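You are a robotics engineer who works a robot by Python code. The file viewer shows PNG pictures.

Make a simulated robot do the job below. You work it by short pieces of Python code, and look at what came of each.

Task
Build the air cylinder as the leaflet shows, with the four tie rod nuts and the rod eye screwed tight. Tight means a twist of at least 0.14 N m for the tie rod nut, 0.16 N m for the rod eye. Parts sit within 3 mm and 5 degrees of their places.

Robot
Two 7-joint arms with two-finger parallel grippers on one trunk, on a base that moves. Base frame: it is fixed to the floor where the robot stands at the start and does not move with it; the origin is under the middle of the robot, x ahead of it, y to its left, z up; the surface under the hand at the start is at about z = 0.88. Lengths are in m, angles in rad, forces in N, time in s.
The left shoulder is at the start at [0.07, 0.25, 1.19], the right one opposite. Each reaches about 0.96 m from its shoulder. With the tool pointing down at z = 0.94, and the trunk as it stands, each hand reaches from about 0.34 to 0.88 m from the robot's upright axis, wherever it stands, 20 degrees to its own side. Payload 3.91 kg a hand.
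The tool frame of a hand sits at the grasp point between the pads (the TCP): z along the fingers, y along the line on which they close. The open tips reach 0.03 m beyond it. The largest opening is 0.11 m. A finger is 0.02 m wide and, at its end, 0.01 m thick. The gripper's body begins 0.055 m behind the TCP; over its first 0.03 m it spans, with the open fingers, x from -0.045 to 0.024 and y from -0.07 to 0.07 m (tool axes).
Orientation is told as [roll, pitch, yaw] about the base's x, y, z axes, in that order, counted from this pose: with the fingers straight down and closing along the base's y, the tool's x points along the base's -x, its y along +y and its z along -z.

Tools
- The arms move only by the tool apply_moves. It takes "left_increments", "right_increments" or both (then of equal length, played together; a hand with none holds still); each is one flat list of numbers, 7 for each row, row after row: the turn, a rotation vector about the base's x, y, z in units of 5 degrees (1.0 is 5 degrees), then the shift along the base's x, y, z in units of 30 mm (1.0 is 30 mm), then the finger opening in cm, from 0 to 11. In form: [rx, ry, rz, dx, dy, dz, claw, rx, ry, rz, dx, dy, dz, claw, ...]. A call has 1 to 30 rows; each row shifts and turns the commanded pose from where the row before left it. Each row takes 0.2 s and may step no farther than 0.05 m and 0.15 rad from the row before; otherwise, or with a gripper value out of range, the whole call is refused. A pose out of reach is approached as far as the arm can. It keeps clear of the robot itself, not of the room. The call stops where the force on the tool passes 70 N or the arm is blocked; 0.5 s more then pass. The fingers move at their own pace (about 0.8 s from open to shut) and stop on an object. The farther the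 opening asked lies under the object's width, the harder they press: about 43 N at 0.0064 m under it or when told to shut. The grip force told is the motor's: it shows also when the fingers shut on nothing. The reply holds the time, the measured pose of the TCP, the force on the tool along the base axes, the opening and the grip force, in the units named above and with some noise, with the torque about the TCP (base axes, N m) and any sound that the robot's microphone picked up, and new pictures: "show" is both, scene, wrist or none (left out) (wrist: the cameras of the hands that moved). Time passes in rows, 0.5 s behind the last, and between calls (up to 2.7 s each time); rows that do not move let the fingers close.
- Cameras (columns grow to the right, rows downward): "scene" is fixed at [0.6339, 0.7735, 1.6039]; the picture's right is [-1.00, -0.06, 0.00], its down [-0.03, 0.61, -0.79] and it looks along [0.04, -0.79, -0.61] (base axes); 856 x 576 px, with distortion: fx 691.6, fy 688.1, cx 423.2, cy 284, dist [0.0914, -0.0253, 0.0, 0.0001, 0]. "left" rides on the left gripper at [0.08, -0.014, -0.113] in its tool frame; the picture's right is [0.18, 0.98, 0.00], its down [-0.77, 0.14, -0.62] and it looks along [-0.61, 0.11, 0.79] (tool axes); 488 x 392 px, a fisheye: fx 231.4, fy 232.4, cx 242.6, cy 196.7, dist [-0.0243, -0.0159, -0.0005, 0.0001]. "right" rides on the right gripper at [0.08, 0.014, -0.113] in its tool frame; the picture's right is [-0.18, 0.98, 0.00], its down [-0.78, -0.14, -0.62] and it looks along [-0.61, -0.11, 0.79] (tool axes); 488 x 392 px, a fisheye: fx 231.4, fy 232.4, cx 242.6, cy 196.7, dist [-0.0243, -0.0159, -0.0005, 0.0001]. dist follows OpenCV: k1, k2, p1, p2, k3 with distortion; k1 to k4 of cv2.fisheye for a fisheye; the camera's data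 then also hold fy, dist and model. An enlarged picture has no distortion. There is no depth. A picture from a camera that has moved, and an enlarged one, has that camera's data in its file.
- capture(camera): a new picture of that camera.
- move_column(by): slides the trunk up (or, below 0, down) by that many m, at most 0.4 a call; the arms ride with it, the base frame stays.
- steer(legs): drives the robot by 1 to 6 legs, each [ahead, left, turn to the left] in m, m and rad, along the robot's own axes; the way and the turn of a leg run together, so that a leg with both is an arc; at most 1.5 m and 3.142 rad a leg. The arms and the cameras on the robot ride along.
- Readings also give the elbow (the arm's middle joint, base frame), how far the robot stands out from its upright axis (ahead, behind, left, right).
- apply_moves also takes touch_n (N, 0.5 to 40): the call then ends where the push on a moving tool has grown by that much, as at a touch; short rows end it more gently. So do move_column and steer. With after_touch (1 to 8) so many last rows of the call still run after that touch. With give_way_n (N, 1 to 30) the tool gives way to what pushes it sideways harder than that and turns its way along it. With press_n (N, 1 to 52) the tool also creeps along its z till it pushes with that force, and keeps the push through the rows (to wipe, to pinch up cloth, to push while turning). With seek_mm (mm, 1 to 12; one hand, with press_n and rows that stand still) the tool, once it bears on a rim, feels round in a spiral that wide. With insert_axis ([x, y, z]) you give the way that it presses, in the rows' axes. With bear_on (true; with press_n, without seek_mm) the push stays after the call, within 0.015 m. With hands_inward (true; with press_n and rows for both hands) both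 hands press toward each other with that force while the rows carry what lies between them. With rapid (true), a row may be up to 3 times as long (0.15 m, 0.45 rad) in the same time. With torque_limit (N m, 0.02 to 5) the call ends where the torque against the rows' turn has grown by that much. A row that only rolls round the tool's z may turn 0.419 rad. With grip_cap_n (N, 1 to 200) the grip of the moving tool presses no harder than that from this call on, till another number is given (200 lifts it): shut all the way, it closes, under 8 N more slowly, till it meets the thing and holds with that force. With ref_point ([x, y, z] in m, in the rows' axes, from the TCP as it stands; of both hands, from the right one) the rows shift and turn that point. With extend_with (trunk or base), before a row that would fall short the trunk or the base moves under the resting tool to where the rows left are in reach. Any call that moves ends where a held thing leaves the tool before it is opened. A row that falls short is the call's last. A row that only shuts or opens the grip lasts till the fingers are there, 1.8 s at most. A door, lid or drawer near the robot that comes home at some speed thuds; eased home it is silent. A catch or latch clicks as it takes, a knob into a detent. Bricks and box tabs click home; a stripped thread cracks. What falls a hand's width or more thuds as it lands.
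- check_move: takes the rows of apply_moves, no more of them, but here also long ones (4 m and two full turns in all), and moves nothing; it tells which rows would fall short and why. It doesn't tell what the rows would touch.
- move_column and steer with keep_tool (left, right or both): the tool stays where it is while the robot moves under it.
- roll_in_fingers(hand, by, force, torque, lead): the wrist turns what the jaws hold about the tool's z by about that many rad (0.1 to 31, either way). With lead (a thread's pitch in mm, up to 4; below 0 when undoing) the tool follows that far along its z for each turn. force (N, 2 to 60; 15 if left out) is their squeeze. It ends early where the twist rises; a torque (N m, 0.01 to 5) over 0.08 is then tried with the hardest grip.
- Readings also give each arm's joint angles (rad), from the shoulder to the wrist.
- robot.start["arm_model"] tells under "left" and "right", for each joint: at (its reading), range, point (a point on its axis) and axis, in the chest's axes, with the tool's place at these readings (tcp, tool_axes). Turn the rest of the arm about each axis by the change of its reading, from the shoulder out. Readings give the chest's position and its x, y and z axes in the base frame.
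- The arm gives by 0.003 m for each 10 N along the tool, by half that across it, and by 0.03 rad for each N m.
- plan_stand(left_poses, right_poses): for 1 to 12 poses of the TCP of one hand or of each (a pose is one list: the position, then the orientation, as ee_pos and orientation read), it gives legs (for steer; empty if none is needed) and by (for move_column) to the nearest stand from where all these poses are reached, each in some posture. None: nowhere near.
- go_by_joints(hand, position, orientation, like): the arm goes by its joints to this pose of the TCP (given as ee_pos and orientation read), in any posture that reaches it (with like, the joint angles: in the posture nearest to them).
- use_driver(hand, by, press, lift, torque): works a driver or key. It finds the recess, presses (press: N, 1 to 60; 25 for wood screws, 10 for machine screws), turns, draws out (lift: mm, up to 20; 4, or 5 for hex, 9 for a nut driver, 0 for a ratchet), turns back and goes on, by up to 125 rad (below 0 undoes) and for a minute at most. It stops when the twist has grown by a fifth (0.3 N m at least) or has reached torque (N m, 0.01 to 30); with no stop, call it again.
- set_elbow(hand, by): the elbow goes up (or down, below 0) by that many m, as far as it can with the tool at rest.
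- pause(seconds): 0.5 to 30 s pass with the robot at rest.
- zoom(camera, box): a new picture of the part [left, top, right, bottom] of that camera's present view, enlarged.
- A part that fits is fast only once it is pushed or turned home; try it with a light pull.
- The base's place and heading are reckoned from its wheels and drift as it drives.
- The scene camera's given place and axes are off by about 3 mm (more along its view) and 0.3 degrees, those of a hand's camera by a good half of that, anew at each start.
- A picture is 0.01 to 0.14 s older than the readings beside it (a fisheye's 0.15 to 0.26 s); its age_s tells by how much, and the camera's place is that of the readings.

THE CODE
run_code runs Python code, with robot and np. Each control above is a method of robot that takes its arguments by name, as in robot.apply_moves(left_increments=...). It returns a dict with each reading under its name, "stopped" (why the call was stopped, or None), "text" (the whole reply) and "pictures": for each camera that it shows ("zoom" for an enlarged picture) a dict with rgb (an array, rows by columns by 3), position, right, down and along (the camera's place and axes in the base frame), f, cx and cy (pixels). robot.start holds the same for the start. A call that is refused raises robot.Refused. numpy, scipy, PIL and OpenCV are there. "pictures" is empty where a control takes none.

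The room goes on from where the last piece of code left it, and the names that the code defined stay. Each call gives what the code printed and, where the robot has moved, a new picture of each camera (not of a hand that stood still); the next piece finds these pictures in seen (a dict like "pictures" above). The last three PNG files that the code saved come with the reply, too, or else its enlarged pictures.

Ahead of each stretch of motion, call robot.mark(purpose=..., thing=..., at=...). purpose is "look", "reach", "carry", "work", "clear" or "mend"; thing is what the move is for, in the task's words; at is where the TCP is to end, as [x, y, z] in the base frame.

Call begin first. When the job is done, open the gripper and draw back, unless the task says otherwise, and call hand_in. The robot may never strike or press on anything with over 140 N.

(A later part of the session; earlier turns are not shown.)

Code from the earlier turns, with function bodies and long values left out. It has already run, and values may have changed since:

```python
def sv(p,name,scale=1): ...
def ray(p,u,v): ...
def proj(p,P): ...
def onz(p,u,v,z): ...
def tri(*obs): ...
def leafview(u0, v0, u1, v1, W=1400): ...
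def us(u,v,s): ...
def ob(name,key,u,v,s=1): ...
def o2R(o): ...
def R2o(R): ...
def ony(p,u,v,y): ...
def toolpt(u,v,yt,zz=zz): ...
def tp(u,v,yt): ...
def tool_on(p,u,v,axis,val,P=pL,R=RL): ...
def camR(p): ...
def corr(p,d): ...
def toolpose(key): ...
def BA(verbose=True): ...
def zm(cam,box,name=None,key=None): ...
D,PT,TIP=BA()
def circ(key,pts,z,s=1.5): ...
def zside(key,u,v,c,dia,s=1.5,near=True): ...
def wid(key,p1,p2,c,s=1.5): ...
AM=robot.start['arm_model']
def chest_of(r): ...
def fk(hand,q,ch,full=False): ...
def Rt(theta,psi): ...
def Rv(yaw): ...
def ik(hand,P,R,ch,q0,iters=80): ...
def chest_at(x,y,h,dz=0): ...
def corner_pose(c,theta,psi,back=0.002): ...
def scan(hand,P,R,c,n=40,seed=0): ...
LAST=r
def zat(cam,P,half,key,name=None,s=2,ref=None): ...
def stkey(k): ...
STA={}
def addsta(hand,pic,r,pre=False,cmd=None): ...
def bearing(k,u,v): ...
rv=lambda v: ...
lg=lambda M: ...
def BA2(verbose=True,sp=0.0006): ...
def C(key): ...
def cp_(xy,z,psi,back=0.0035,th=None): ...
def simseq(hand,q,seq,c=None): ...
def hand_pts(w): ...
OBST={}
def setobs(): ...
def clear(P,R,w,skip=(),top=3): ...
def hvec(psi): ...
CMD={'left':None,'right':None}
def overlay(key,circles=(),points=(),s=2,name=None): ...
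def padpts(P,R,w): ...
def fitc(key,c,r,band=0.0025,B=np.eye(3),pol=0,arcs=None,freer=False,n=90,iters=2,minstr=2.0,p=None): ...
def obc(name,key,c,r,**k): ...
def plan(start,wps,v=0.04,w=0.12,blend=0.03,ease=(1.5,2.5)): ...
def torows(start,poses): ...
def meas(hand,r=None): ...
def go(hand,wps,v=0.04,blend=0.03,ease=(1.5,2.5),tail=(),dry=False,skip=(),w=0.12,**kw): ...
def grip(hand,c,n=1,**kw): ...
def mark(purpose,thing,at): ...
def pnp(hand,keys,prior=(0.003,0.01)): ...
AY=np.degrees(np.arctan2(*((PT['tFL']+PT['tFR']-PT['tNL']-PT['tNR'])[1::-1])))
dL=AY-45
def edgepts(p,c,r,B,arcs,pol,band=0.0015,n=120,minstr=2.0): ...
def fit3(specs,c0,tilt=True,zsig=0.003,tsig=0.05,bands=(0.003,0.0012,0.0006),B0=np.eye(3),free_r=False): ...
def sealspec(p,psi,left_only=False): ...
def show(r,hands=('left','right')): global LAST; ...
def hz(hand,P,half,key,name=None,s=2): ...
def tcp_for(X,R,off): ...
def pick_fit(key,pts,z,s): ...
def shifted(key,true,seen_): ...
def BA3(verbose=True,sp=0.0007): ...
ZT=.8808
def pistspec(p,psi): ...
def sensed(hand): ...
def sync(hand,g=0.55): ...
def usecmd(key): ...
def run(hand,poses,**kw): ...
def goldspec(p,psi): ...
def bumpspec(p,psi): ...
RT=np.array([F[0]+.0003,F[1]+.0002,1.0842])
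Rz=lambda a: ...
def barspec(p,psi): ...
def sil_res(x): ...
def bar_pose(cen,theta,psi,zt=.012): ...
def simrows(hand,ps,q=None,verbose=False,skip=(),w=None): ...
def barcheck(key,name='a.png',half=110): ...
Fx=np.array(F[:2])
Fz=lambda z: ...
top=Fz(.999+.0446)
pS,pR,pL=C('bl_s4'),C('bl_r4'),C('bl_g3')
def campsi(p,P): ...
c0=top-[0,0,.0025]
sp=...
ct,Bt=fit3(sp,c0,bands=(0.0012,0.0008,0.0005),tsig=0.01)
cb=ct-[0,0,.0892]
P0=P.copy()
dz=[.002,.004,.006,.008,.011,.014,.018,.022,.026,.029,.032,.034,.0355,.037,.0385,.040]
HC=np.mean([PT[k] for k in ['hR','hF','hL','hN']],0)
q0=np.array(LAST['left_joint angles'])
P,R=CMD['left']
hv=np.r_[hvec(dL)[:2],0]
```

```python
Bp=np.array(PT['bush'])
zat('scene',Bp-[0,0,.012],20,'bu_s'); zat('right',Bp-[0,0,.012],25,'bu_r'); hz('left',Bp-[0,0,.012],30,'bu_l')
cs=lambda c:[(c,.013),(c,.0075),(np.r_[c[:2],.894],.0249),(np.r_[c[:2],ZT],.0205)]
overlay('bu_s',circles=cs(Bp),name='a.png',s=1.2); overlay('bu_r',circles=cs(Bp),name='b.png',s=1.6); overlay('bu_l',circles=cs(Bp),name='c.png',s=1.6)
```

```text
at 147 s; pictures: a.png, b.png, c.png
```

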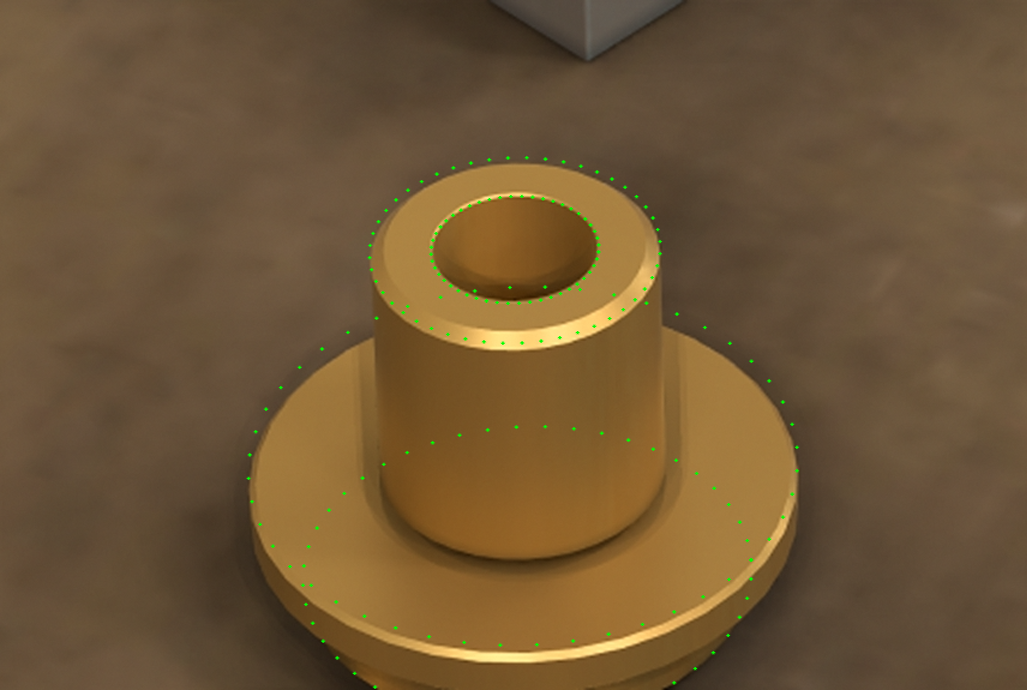

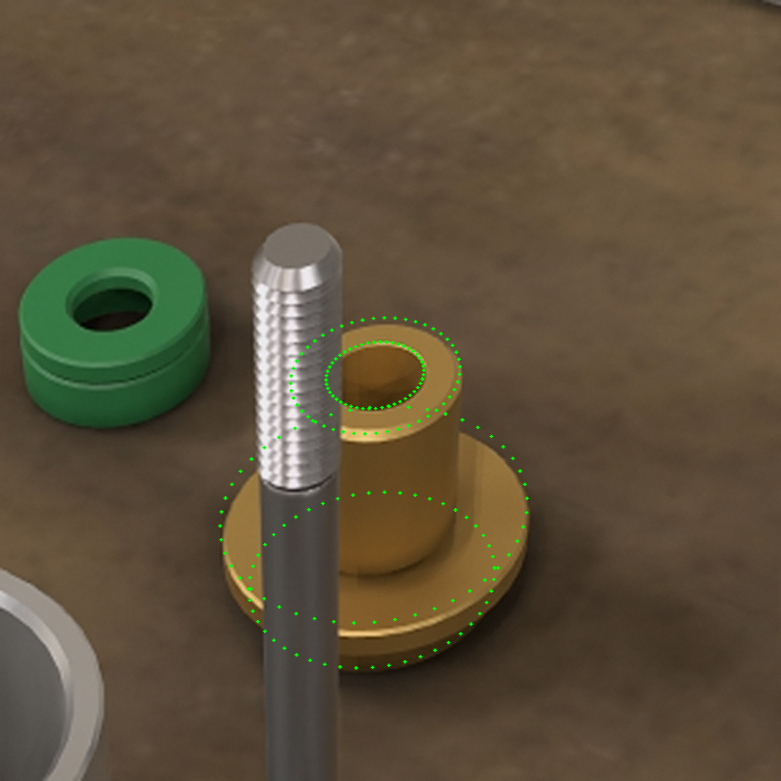

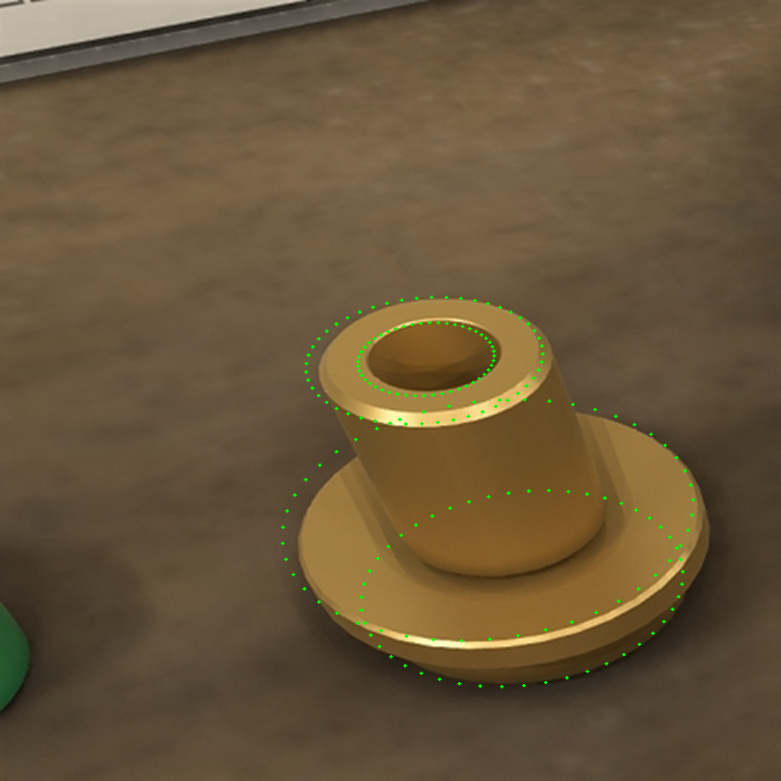

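```python
P,R=CMD['left']; hv=np.r_[hvec(dL)[:2],0]
PH=-41.0
BUp=np.array([0.7254,-0.0518,0.9191])
wps=[(P-.03*hv+[0,0,.012],R,5.4,.015),(P-.075*hv+[0,0,.05],Rt(62,dL+3),5.4,.025),(np.array([.62,.085,1.06]),Rt(30,-45),5.0,.04),(np.array([.715,-.035,1.01]),Rt(4,PH),4.6,.04),(BUp+[0,0,.05],Rt(0,PH),4.6,.025)]
ps=[(P,R,5.4)]+plan((P,R,5.4),wps,blend=.03,w=.125,ease=(2,2.5))
q=simrows('left',ps,verbose=True)
```

```text
0 [ 0.81  1.17 -1.25  2.24  0.05 -0.29 -2.03] [0.41 0.5  1.07] arm 92 tNL (1.8, 'tips', 'barrel') e 0.0002
1 [ 0.8   1.18 -1.25  2.25  0.05 -0.28 -2.03] [0.4  0.5  1.07] arm 95 tNL (1.8, 'tips', 'barrel') e 0.0000
2 [ 0.79  1.21 -1.23  2.27  0.04 -0.27 -2.02] [0.4  0.51 1.08] arm 105 tNL (1.9, 'tips', 'barrel') e 0.0000
3 [ 0.82  1.26 -1.25  2.31  0.08 -0.27 -2.03] [0.39 0.52 1.1 ] arm 119 tNL (3.3, 'tips', 'barrel') e 0.0000
4 [ 0.95  1.33 -1.36  2.36  0.23 -0.31 -2.11] [0.38 0.53 1.12] arm 132 tNL (11.7, 'tips', 'barrel') e 0.0001
5 [ 1.17  1.39 -1.5   2.41  0.53 -0.39 -2.3 ] [0.38 0.54 1.15] arm 146 tNL (20.7, 'tips', 'tNL') e 0.0000
6 [ 1.32  1.41 -1.55  2.42  0.82 -0.52 -2.47] [0.37 0.55 1.17] arm 155 tNL (9.4, 'tips', 'tNL') e 0.0002
7 [ 1.4   1.39 -1.54  2.39  1.01 -0.66 -2.55] [0.38 0.54 1.17] arm 156 tNL (3.3, 'tips', 'tNL') e 0.0001
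8 [ 1.46  1.36 -1.52  2.35  1.14 -0.8  -2.58] [0.39 0.53 1.18] arm 157 tNL (18.1, 'tips', 'tNL') e 0.0000
9 [ 1.52  1.32 -1.5   2.29  1.24 -0.95 -2.59] [0.4  0.52 1.18] arm 160 tNL (37.4, 'fing', 'tNL') e 0.0000
10 [ 1.56  1.27 -1.49  2.21  1.32 -1.09 -2.6 ] [0.42 0.51 1.19] arm 165 tNL (50.2, 'tips', 'tFL') e 0.0000
11 [ 1.59  1.18 -1.5   2.12  1.38 -1.21 -2.59] [0.44 0.49 1.19] arm 162 tNL (51.0, 'tips', 'tFL') e 0.0000
12 [ 1.6   1.05 -1.52  1.99  1.42 -1.31 -2.59] [0.48 0.45 1.19] arm 137 rod (40.4, 'fing', 'tFL') e 0.0000
13 [ 1.6   0.92 -1.54  1.83  1.47 -1.38 -2.61] [0.51 0.4  1.2 ] arm 119 rod (36.6, 'fing', 'tFL') e 0.0000
14 [ 1.6   0.79 -1.56  1.66  1.52 -1.45 -2.64] [0.53 0.36 1.2 ] arm 115 rod (38.5, 'rail', 'tFL') e 0.0000
15 [ 1.59  0.68 -1.58  1.5   1.55 -1.5  -2.67] [0.54 0.31 1.19] arm 114 tFL (53.8, 'tips', 'bush') e 0.0000
16 [ 1.57  0.62 -1.6   1.41  1.56 -1.52 -2.7 ] [0.55 0.29 1.19] arm 101 tFL (33.9, 'tips', 'bush') e 0.0000
17 [ 1.56  0.59 -1.61  1.37  1.56 -1.52 -2.71] [0.55 0.28 1.18] arm 92 tFL (21.2, 'tips', 'bush') e 0.0000
18 [ 1.55  0.58 -1.61  1.36  1.56 -1.52 -2.72] [0.55 0.28 1.18] arm 90 tFL (17.0, 'tips', 'bush') e 0.0000
rows 19 max err 0.0002 max step 0.30 min|j6| 0.27 arm (90, 'tFL', 18) hand ((1.8, 'tips', 'barrel'), 0) end [ 1.55  0.58 -1.61  1.36  1.56 -1.52 -2.72] [0.55 0.28 1.18]
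at 147 s; pictures: none, as the robot has not moved
```

```python
wps=[(P-.035*hv+[0,0,.014],R,5.4,.015),(P-.09*hv+[0,0,.06],Rt(62,dL+2),5.4,.025),(np.array([.61,.105,1.07]),Rt(32,-48),5.0,.04),(np.array([.715,-.03,1.01]),Rt(4,PH),4.6,.04),(BUp+[0,0,.05],Rt(0,PH),4.6,.025)]
ps=[(P,R,5.4)]+plan((P,R,5.4),wps,blend=.025,w=.125,ease=(2,2.5))
q=simrows('left',ps[4:]); 
k=6
mark('clear','barrel',ps[k][0])
cl=min(clear(p_,R_,c/100,(),1)[0][0] for p_,R_,c in ps[4:]); print(cl)
if cl>8:
    mark('reach','bush',BUp+[0,0,.01])
    r=run('left',ps)
    hz('left',BUp-[0,0,.012],60,'bu_l2'); overlay('bu_l2',circles=cs(BUp),name='a.png',s=2)
```

```text
rows 16 max err 0.0002 max step 0.33 min|j6| 0.27 arm (89, 'tFL', 15) hand ((11.7, 'tips', 'barrel'), 0) end [ 1.54  0.58 -1.59  1.36  1.55 -1.53 -2.72] [0.55 0.28 1.18]
11.7
t 152.2 stopped: None
left [ 0.7243 -0.0537  0.9687] [0.005 0.007 2.427] F [-0.2, 0.8, -0.1] T [-0.01, 0.01, 0.01] w 0.0461 g 0.1 
   q [1.548, 0.581, -1.583, 1.361, 1.555, -1.532, -2.717] el [0.5476, 0.2775, 1.1741]
  >> left joints allow a turn about the tool's z of: [0.175, -5.585]
   rows 20 meas-target mm [-1.1 -1.9 -0.4] mrad [-8.4 -2.   1. ]
   sync [ 0.5 -1.7  0.3] [-7.4 -1.5  1.1]
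at 152 s; pictures: scene, left, a.png
```

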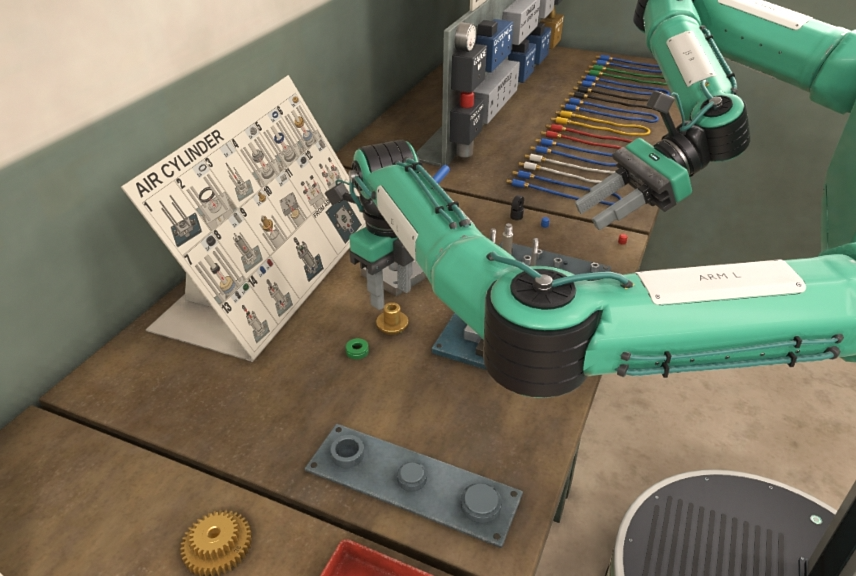

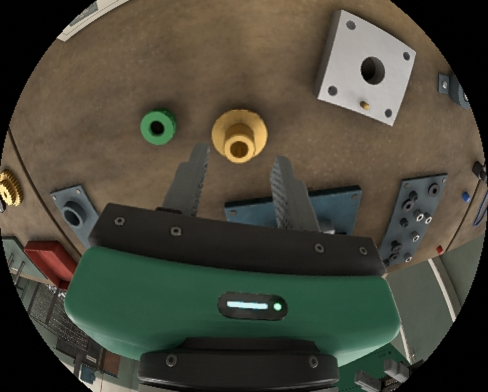

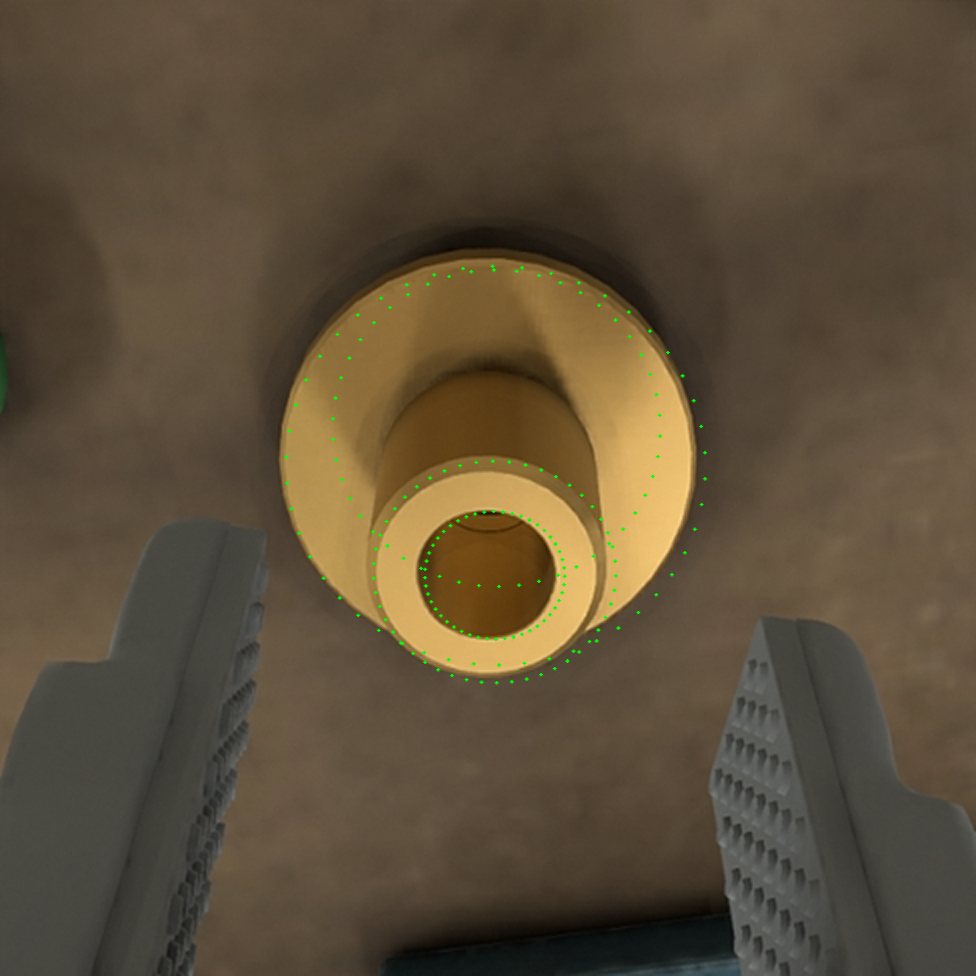

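```python
hz('left',HC,60,'hd_l0'); 
c,r_,res,n=fitc('bu_l2',BUp,.0075,band=.002); print(c,r_,res,n,(c-BUp)*1e3)
Pt,Rt_=STA[stkey('bu_l2')]['tool']
G=np.r_[c[:2],0.9255]; R=Rt(0,PH)
mark('reach','bush',G)
ps=plan((*CMD['left'],4.6),[(G+[0,0,.02],R,4.2,.02),(G,R,3.6,.012)],ease=(1,2.5))+[(G,R,0),(G,R,0)]
r=run('left',ps,grip_cap_n=200)
hz('left',BUp-[0,0,.012],80,'bu_l3'); overlay('bu_l3',circles=cs(c),name='a.png',s=2)
overlay('hd_l0',circles=[(PT[k],.0045) for k in ['hR','hF','hL','hN']]+[(HC,.0133),(PT['hpin'],.003)],name='b.png',s=2)
```

```text
[ 0.7259 -0.051   0.9191] 0.007477310255687369 0.05000000000000007 90 [0.5348 0.7654 0.    ]
t 154.6 stopped: None
left [ 0.7248 -0.0515  0.9237] [0.001 0.005 2.427] F [0.0, -0.1, -0.2] T [0.0, 0.0, 0.03] w 0.0254 g 42.9 
   q [1.47, 0.578, -1.595, 1.349, 1.501, -1.464, -2.721] el [0.5466, 0.2778, 1.1559]
  >> left joints allow a turn about the tool's z of: [0.175, -5.76]
   rows 7 meas-target mm [-1.1 -0.5 -1.8] mrad [-4.  -3.1  1. ]
   sync [-0.8 -0.7 -0.6] [-4.2 -2.6  0.2]
at 155 s; pictures: scene, left, a.png, b.png
```

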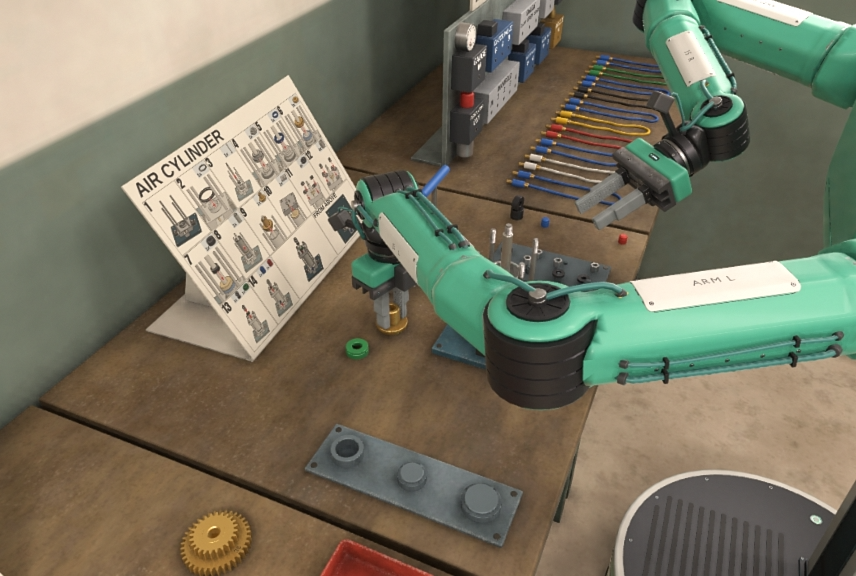

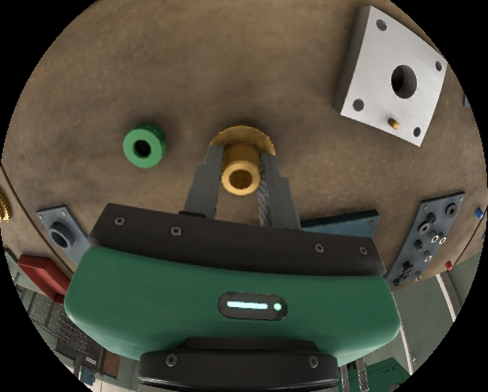

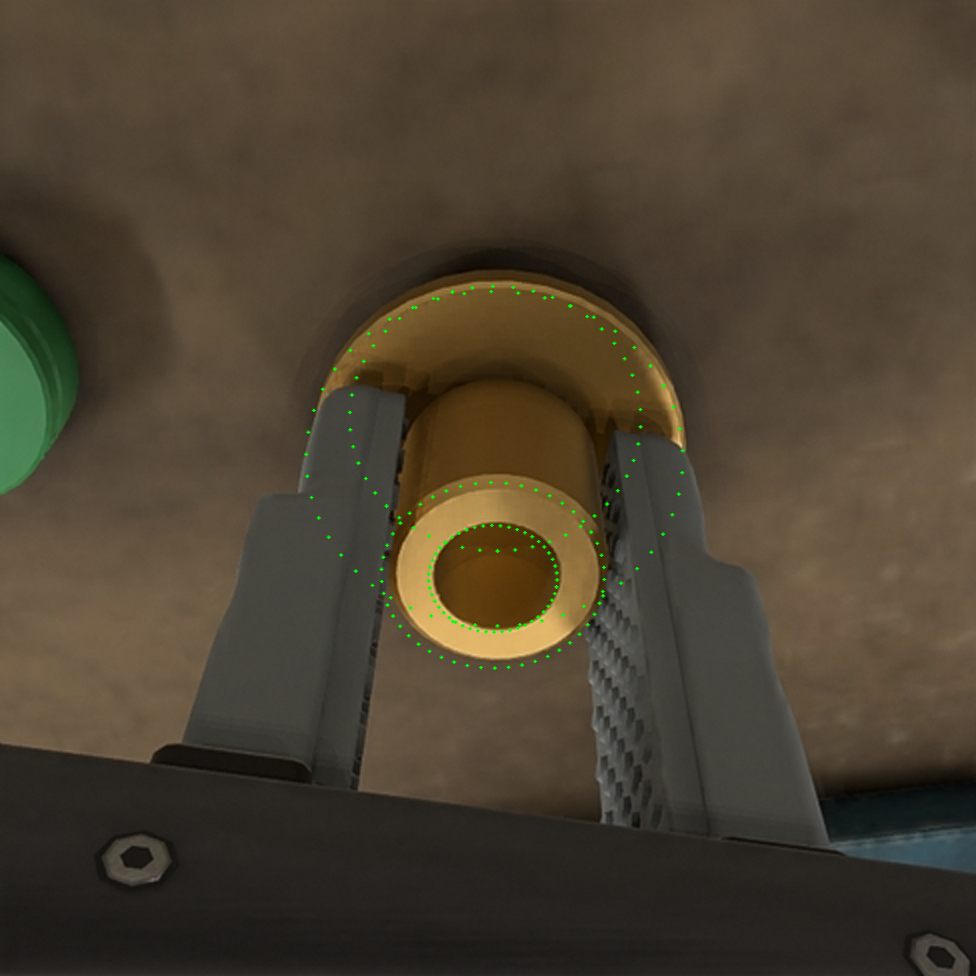

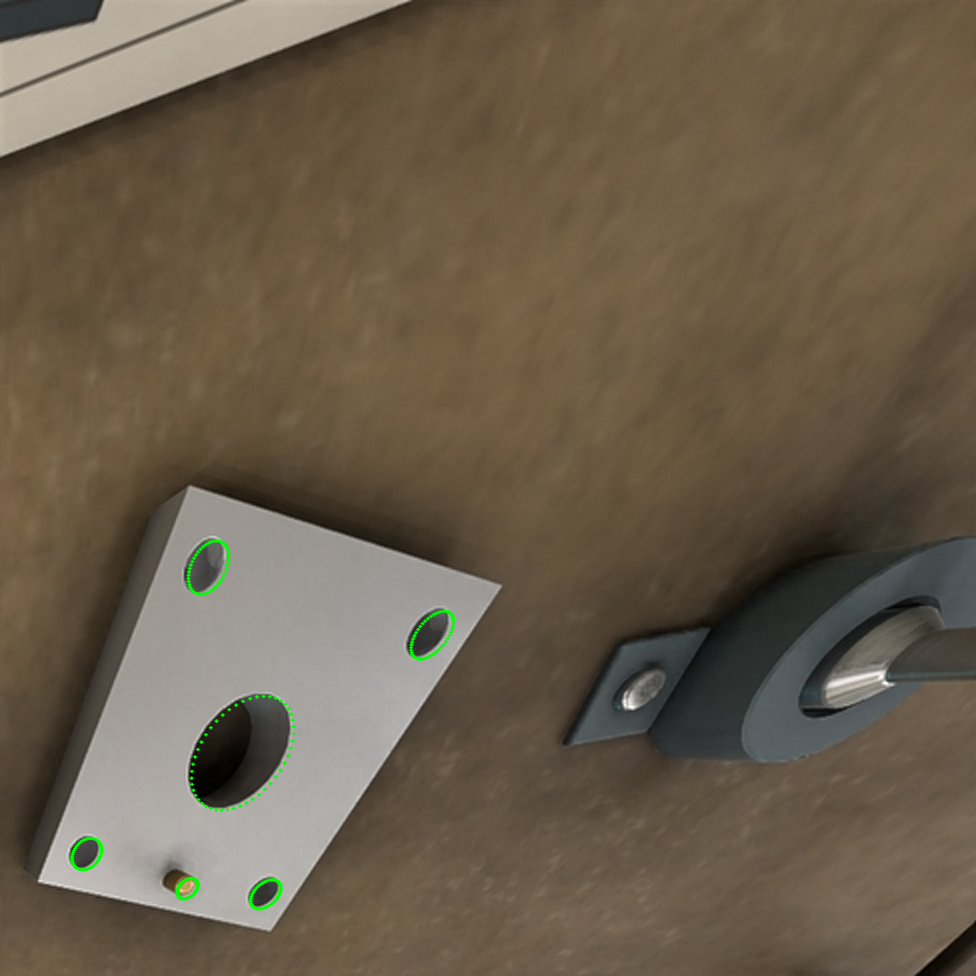

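```python
c,r_,res,n=fitc('bu_l3',BUp,.0075,band=.002); Pt,Rt_=STA[stkey('bu_l3')]['tool']
offB=Rt_.T@(c-Pt); axB=Rt_.T@np.array([0,0,1.]); print('off',offB*1e3,axB,r_,res)
HB=BUp[2]-ZT
def upright(R,ax):
    a=R@ax; return rv(np.cross(a,[0,0,1.]))@R
RB=upright(Rt(0,AY),axB)
OBST.pop('bush',None)
Ph=tcp_for(np.r_[RT[:2],1.0895+HB],RB,offB); print(Ph)
P,R=CMD['left']
wps=[(P+[0,0,.06],R,0,.02),(np.array([.665,-.047,1.135]),Rt(0,-33),0,.028),(Ph+[0,0,.012],RB,0,.02),(Ph,RB,0,.008)]
ps=plan((P,R,0),wps,blend=.03,ease=(2,2.5)); q=simrows('left',ps,w=.026)
mark('carry','bush',Ph-[0,0,.089])
r=run('left',ps)
P,R=CMD['left']; cb=P+R@offB
cs2=lambda c:[(c,.0075),(c-[0,0,.0266],.0249),(c-[0,0,HB],.0205)]
hz('left',cb-[0,0,.05],75,'bu_l4'); overlay('bu_l4',circles=cs2(cb)+[(Fz(1.0057),.0247),(Fz(1.02),.007)],name='a.png',s=2)
zat('right',Fz(1.09),55,'bu_r4'); overlay('bu_r4',circles=cs2(np.r_[RT[:2],cb[2]])+[(Fz(1.068),.007)],name='b.png',s=2)
zat('scene',Fz(1.09),30,'bu_s4'); overlay('bu_s4',circles=cs2(np.r_[RT[:2],cb[2]])+[(Fz(1.068),.007)],name='c.png',s=1.3)
```

```text
off [ 0.5335 -0.1692  6.0606] [ 0.0026  0.0008 -1.    ] 0.007491980610957956 0.050000000000000135
[ 0.5585 -0.0379  1.1339]
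rows 18 max err 0.0002 max step 0.09 min|j6| 1.48 arm (64, 'tFL', 0) hand ((19.0, 'tips', 'table'), 0) end [ 1.77  0.7  -1.46  1.87  1.79 -1.75 -1.96] [0.53 0.33 1.25]
t 159.3 stopped: None
left [ 0.5589 -0.0386  1.1325] [0.002 0.002 2.769] F [-0.8, -0.7, -2.2] T [0.03, 0.01, -0.01] w 0.0254 g 43.2 
   q [1.78, 0.702, -1.463, 1.873, 1.794, -1.749, -1.953] el [0.5304, 0.3241, 1.2549]
  >> left joints allow a turn about the tool's z of: [1.047, -5.061]
   rows 18 meas-target mm [ 0.4 -0.7 -1.4] mrad [-0.9  1.   1.6]
   sync [ 0.5 -0.7 -0.2] [-0.4  1.2  1.7]
at 159 s; pictures: scene, left, a.png, b.png, c.png
```

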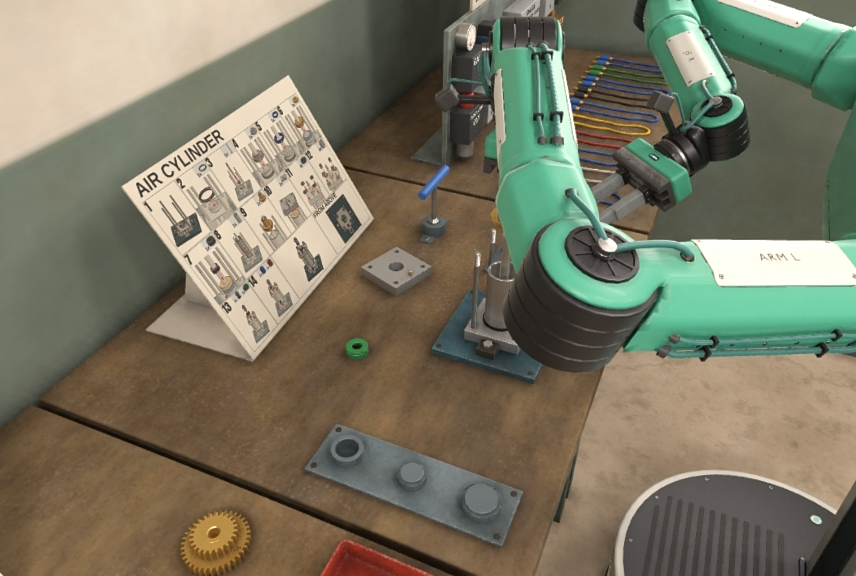

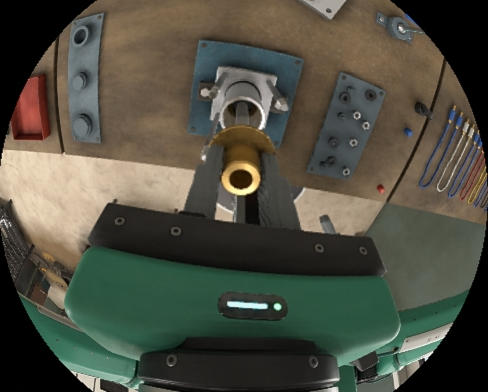

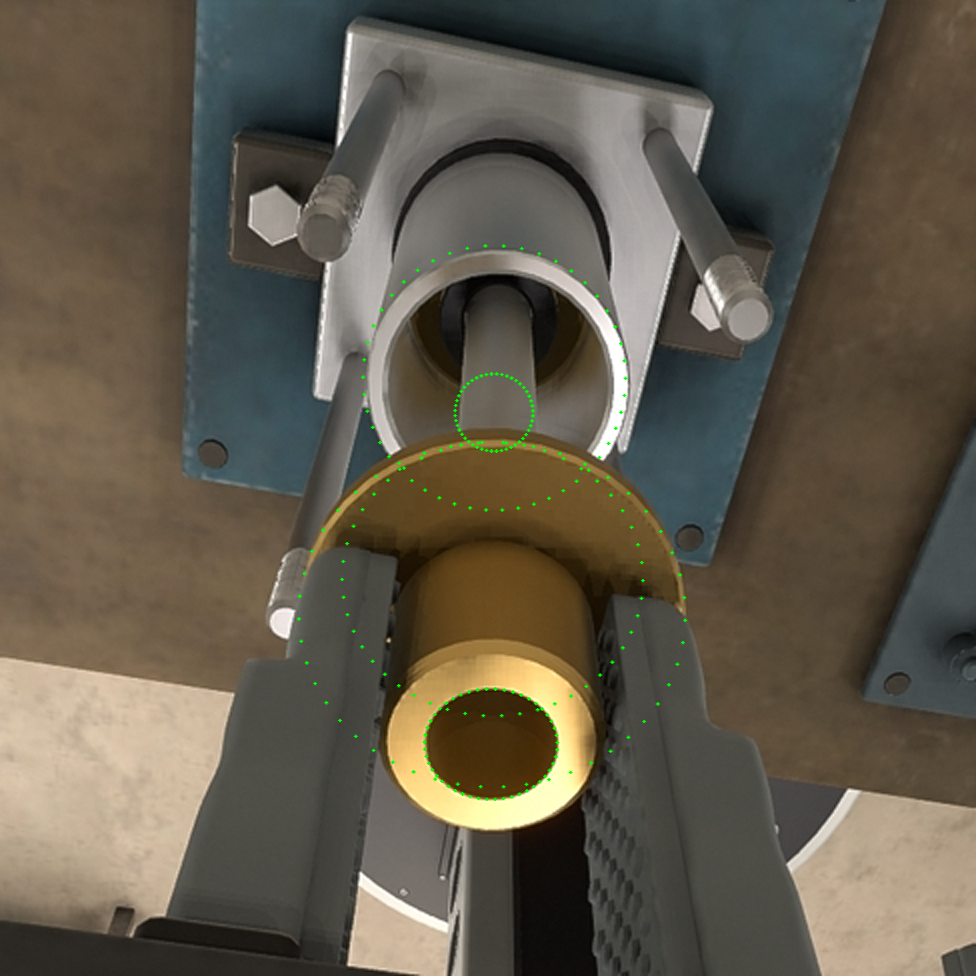

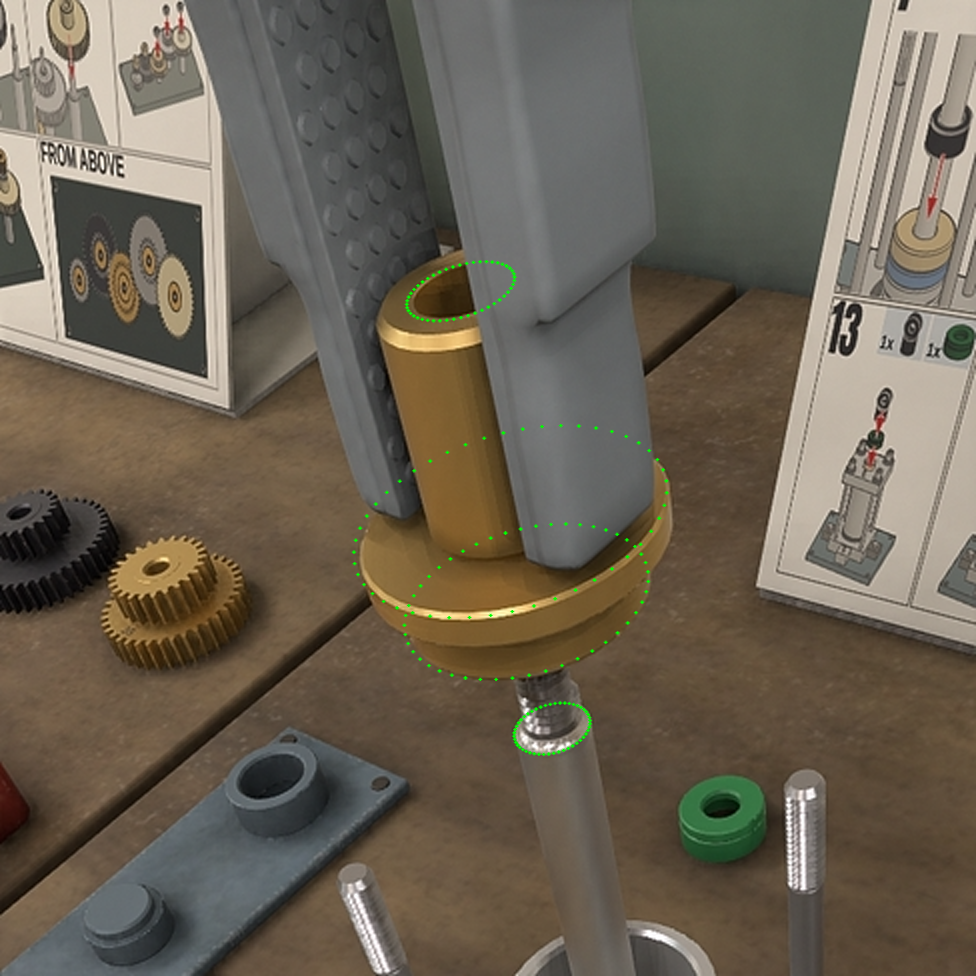

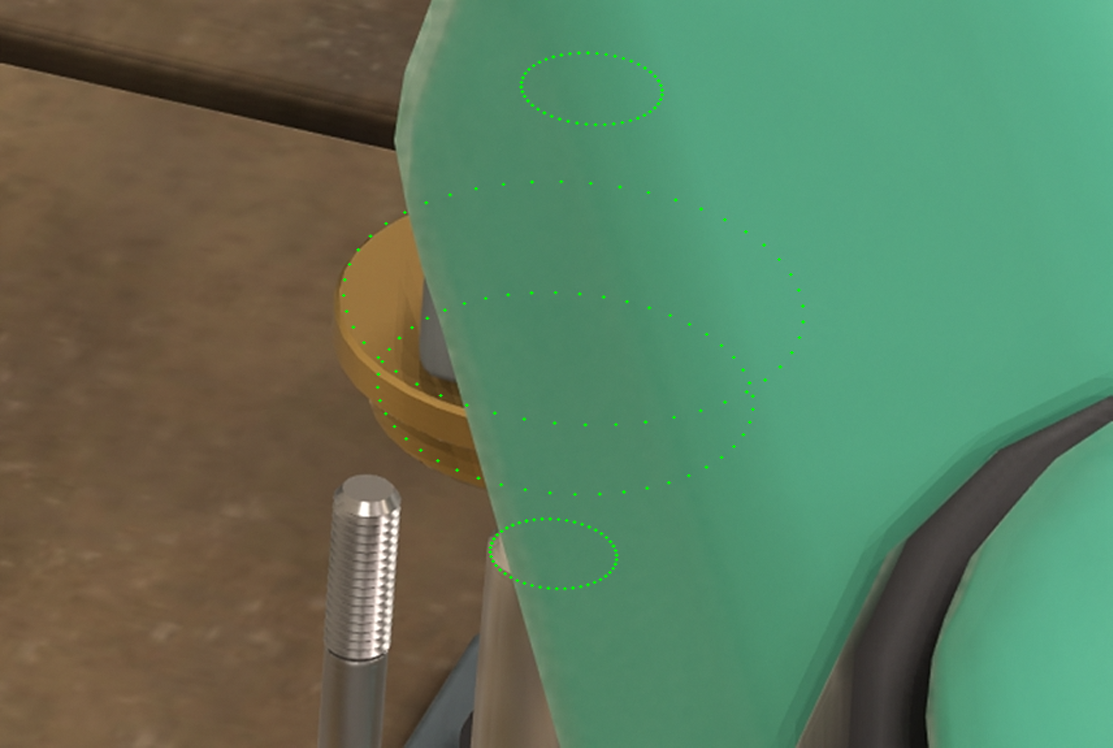

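```python
P,R=CMD['left']; P0=P.copy(); R=RB
mark('carry','bush',P+[0,0,-.0905])
dz=list(np.r_[.003,.007,np.arange(.012,.081,.005),.081,.084,.087,.089,.091,.093,.095])
r=run('left',[(P+[-.0006,.0003,-d],R,0) for d in dz],touch_n=7)
print('down',(meas('left')[0]-P0)*1e3)
zat('right',Fz(1.02),45,'bu_r5'); overlay('bu_r5',circles=cs2(Fz(0.999+HB))[:2]+[(Fz(1.0057),.0247)],name='b.png',s=2)
```

```text
t 164.5 stopped: stopped in row 23 (left hand): the force on the tool changed by as much as was asked; the commanded pose now lies on the row's line, as far along as the tool got
left [ 0.5594 -0.0393  1.0439] [0.002 0.004 2.77 ] F [-1.1, 0.4, -0.4] T [-0.03, 0.01, -0.03] w 0.0254 g 43.3 
   q [1.653, 0.724, -1.548, 1.932, 1.651, -1.618, -1.943] el [0.5324, 0.3358, 1.213]
  >> left joints allow a turn about the tool's z of: [1.047, -4.887]
   rows 23 meas-target mm [ 1.2 -1.4  5.2] mrad [-1.6 -0.9  2.6]
   sync [ 1.4 -1.5 -0.1] [-1.1 -1.2  2.4]
down [  0.6388  -1.057  -89.8463]
at 164 s; pictures: scene, left, b.png
```

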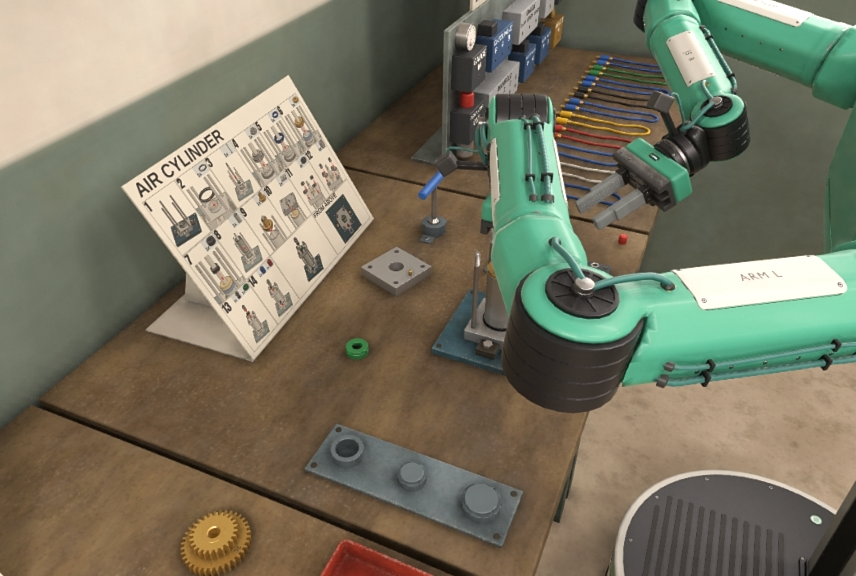

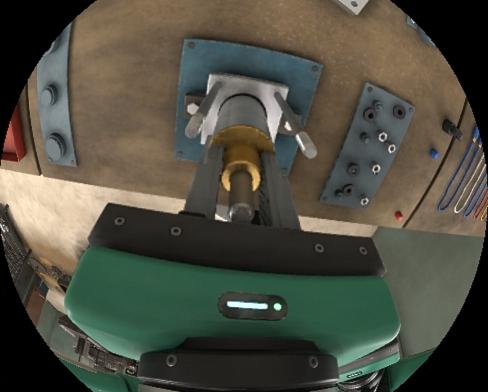

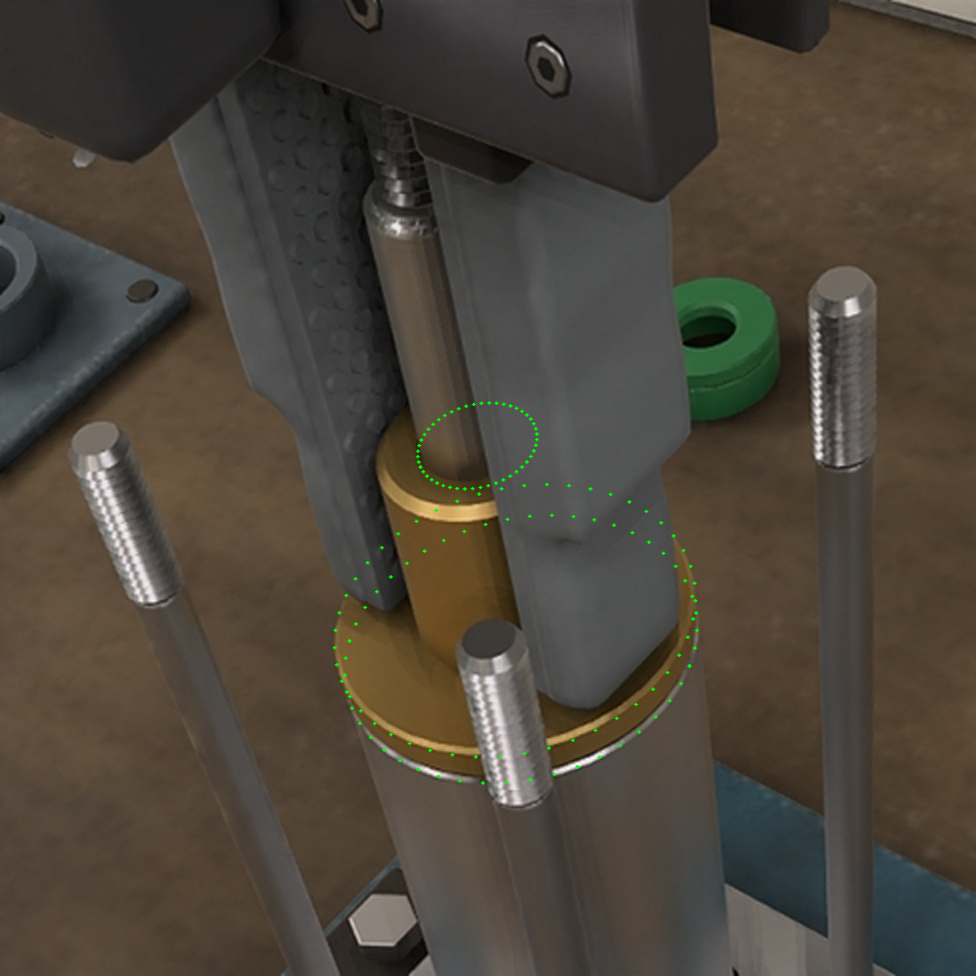

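```python
OBST['bushF']=(Fx[0],Fx[1],.025,1.0115); OBST['bushN']=(Fx[0],Fx[1],.013,1.038); hd=OBST.pop('head',None)
# head yaw from its holes
H4=np.array([PT[k] for k in ['hL','hF','hR','hN']]); T4=np.array([PT[k] for k in ['tFL','tFR','tNR','tNL']])
def yaw4(Q): 
    Q=Q[:,:2]-Q[:,:2].mean(0); z=Q[:,0]+1j*Q[:,1]; return np.degrees(np.angle(np.sum(z*np.exp(-1j*np.radians([45,-45,-135,135]))))),np.abs(z)
print(yaw4(H4),yaw4(T4),T4.mean(0))
HY=yaw4(H4)[0]
P,R=CMD['left']; RH=Rt(0,HY)
Gh=np.r_[HC[:2],ZT+.0325]
wps=[(P+[0,0,.03],R,4.0,.02),(P+[0,0,.092],R,4.0,.03),(np.array([.68,-.13,1.10]),Rt(0,-36),8,.04),(Gh+[0,0,.085],RH,10,.04),(Gh+[0,0,.04],RH,10,.02)]
ps=[(P,R,4.0)]+plan((P,R,4.0),wps,blend=.025,ease=(1.5,2.5))
q=simrows('left',ps+[(Gh+[0,0,.02],RH,10),(Gh,RH,10)],verbose=True)
```

```text
(np.float64(-41.438063905410424), array([0.0451, 0.0452, 0.0451, 0.0451])) (np.float64(-21.450103900974916), array([0.0451, 0.0452, 0.0451, 0.045 ])) [ 0.5588 -0.0381  1.0488]
0 [ 1.65  0.72 -1.55  1.93  1.65 -1.62 -1.95] [0.54 0.33 1.21] arm 94 rod (2.1, 'tips', 'bushF') e 0.0000
1 [ 1.66  0.72 -1.54  1.93  1.66 -1.63 -1.95] [0.54 0.33 1.22] arm 100 rod (6.4, 'tips', 'bushN') e 0.0000
2 [ 1.69  0.72 -1.53  1.92  1.69 -1.65 -1.95] [0.54 0.33 1.22] arm 117 rod (6.4, 'tips', 'bushN') e 0.0000
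3 [ 1.72  0.71 -1.5   1.9   1.73 -1.69 -1.95] [0.54 0.33 1.24] arm 141 rod (12.4, 'tips', 'rod') e 0.0000
4 [ 1.76  0.7  -1.48  1.88  1.77 -1.73 -1.96] [0.54 0.32 1.25] arm 167 rod (14.5, 'tips', 'rod') e 0.0000
5 [ 1.76  0.65 -1.48  1.77  1.76 -1.74 -2.07] [0.54 0.3  1.25] arm 169 rod (25.0, 'tips', 'rod') e 0.0000
6 [ 1.74  0.58 -1.49  1.64  1.73 -1.73 -2.19] [0.55 0.28 1.25] arm 159 rod (46.3, 'tips', 'tFR') e 0.0000
7 [ 1.73  0.52 -1.51  1.51  1.7  -1.72 -2.32] [0.55 0.25 1.24] arm 151 rod (66.8, 'tips', 'tFR') e 0.0000
8 [ 1.71  0.44 -1.52  1.37  1.67 -1.71 -2.46] [0.55 0.22 1.24] arm 142 rod (95.9, 'tips', 'tFR') e 0.0000
9 [ 1.67  0.38 -1.54  1.26  1.64 -1.67 -2.55] [0.56 0.2  1.23] arm 122 rod (93.8, 'tips', 'drv1') e 0.0000
10 [ 1.63  0.33 -1.55  1.17  1.61 -1.63 -2.62] [0.56 0.18 1.21] arm 100 rod (62.2, 'tips', 'drv1') e 0.0000
11 [ 1.6   0.27 -1.57  1.06  1.59 -1.59 -2.7 ] [0.55 0.15 1.2 ] arm 78 rod (40.5, 'tips', 'drv1') e 0.0000
12 [ 1.56  0.24 -1.58  1.    1.57 -1.55 -2.74] [0.55 0.14 1.18] arm 59 rod (27.9, 'fing', 'drv1') e 0.0000
13 [ 1.54  0.23 -1.59  0.99  1.56 -1.53 -2.74] [0.55 0.14 1.17] arm 48 rod (27.2, 'fing', 'drv1') e 0.0000
14 [ 1.52  0.23 -1.6   0.99  1.55 -1.52 -2.74] [0.55 0.14 1.17] arm 42 rod (26.3, 'fing', 'drv1') e 0.0001
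15 [ 1.52  0.23 -1.6   0.99  1.55 -1.51 -2.74] [0.55 0.14 1.17] arm 40 rod (25.2, 'fing', 'drv1') e 0.0000
16 [ 1.49  0.23 -1.61  0.98  1.54 -1.48 -2.75] [0.55 0.13 1.16] arm 30 rod (22.4, 'tips', 'table') e 0.0000
17 [ 1.47  0.22 -1.62  0.97  1.53 -1.46 -2.75] [0.55 0.13 1.15] arm 20 rod (2.4, 'tips', 'table') e 0.0000
rows 18 max err 0.0001 max step 0.14 min|j6| 1.46 arm (20, 'rod', 17) hand ((2.1, 'tips', 'bushF'), 0) end [ 1.47  0.22 -1.62  0.97  1.53 -1.46 -2.75] [0.55 0.13 1.15]
at 164 s; pictures: none, as the robot has not moved
```

```python
mark('reach','head plate',Gh)
r=run('left',ps)
hz('left',HC,95,'hd_l1')
overlay('hd_l1',circles=[(PT[k],.0045) for k in ['hR','hF','hL','hN']]+[(HC,.0133),(PT['hpin'],.003)],name='a.png',s=2)
rr=robot.capture(camera='right'); sv(rr['pictures']['right'],'b.png',2)
zat('right',Fz(1.02),45,'bu_r6'); overlay('bu_r6',circles=cs2(Fz(0.9995+HB))[:2]+[(Fz(1.0057),.0247)],name='c.png',s=2)
```

```text
t 168.8 stopped: None
left [ 0.7292 -0.1881  0.9519] [-0.002 -0.002  2.412] F [-0.3, -0.2, -0.6] T [0.0, 0.04, 0.03] w 0.0993 g 0.1 
   q [1.52, 0.23, -1.6, 0.995, 1.545, -1.51, -2.744] el [0.5466, 0.1373, 1.1681]
  >> left joints allow a turn about the tool's z of: [0.175, -5.76]
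   rows 16 meas-target mm [-0.4 -0.2 -1.4] mrad [ 2.8  0.2 -6.4]
   sync [-0.2 -0.8 -1. ] [ 3.7 -0.6 -6. ]
at 169 s; pictures: scene, left, a.png, b.png, c.png
```

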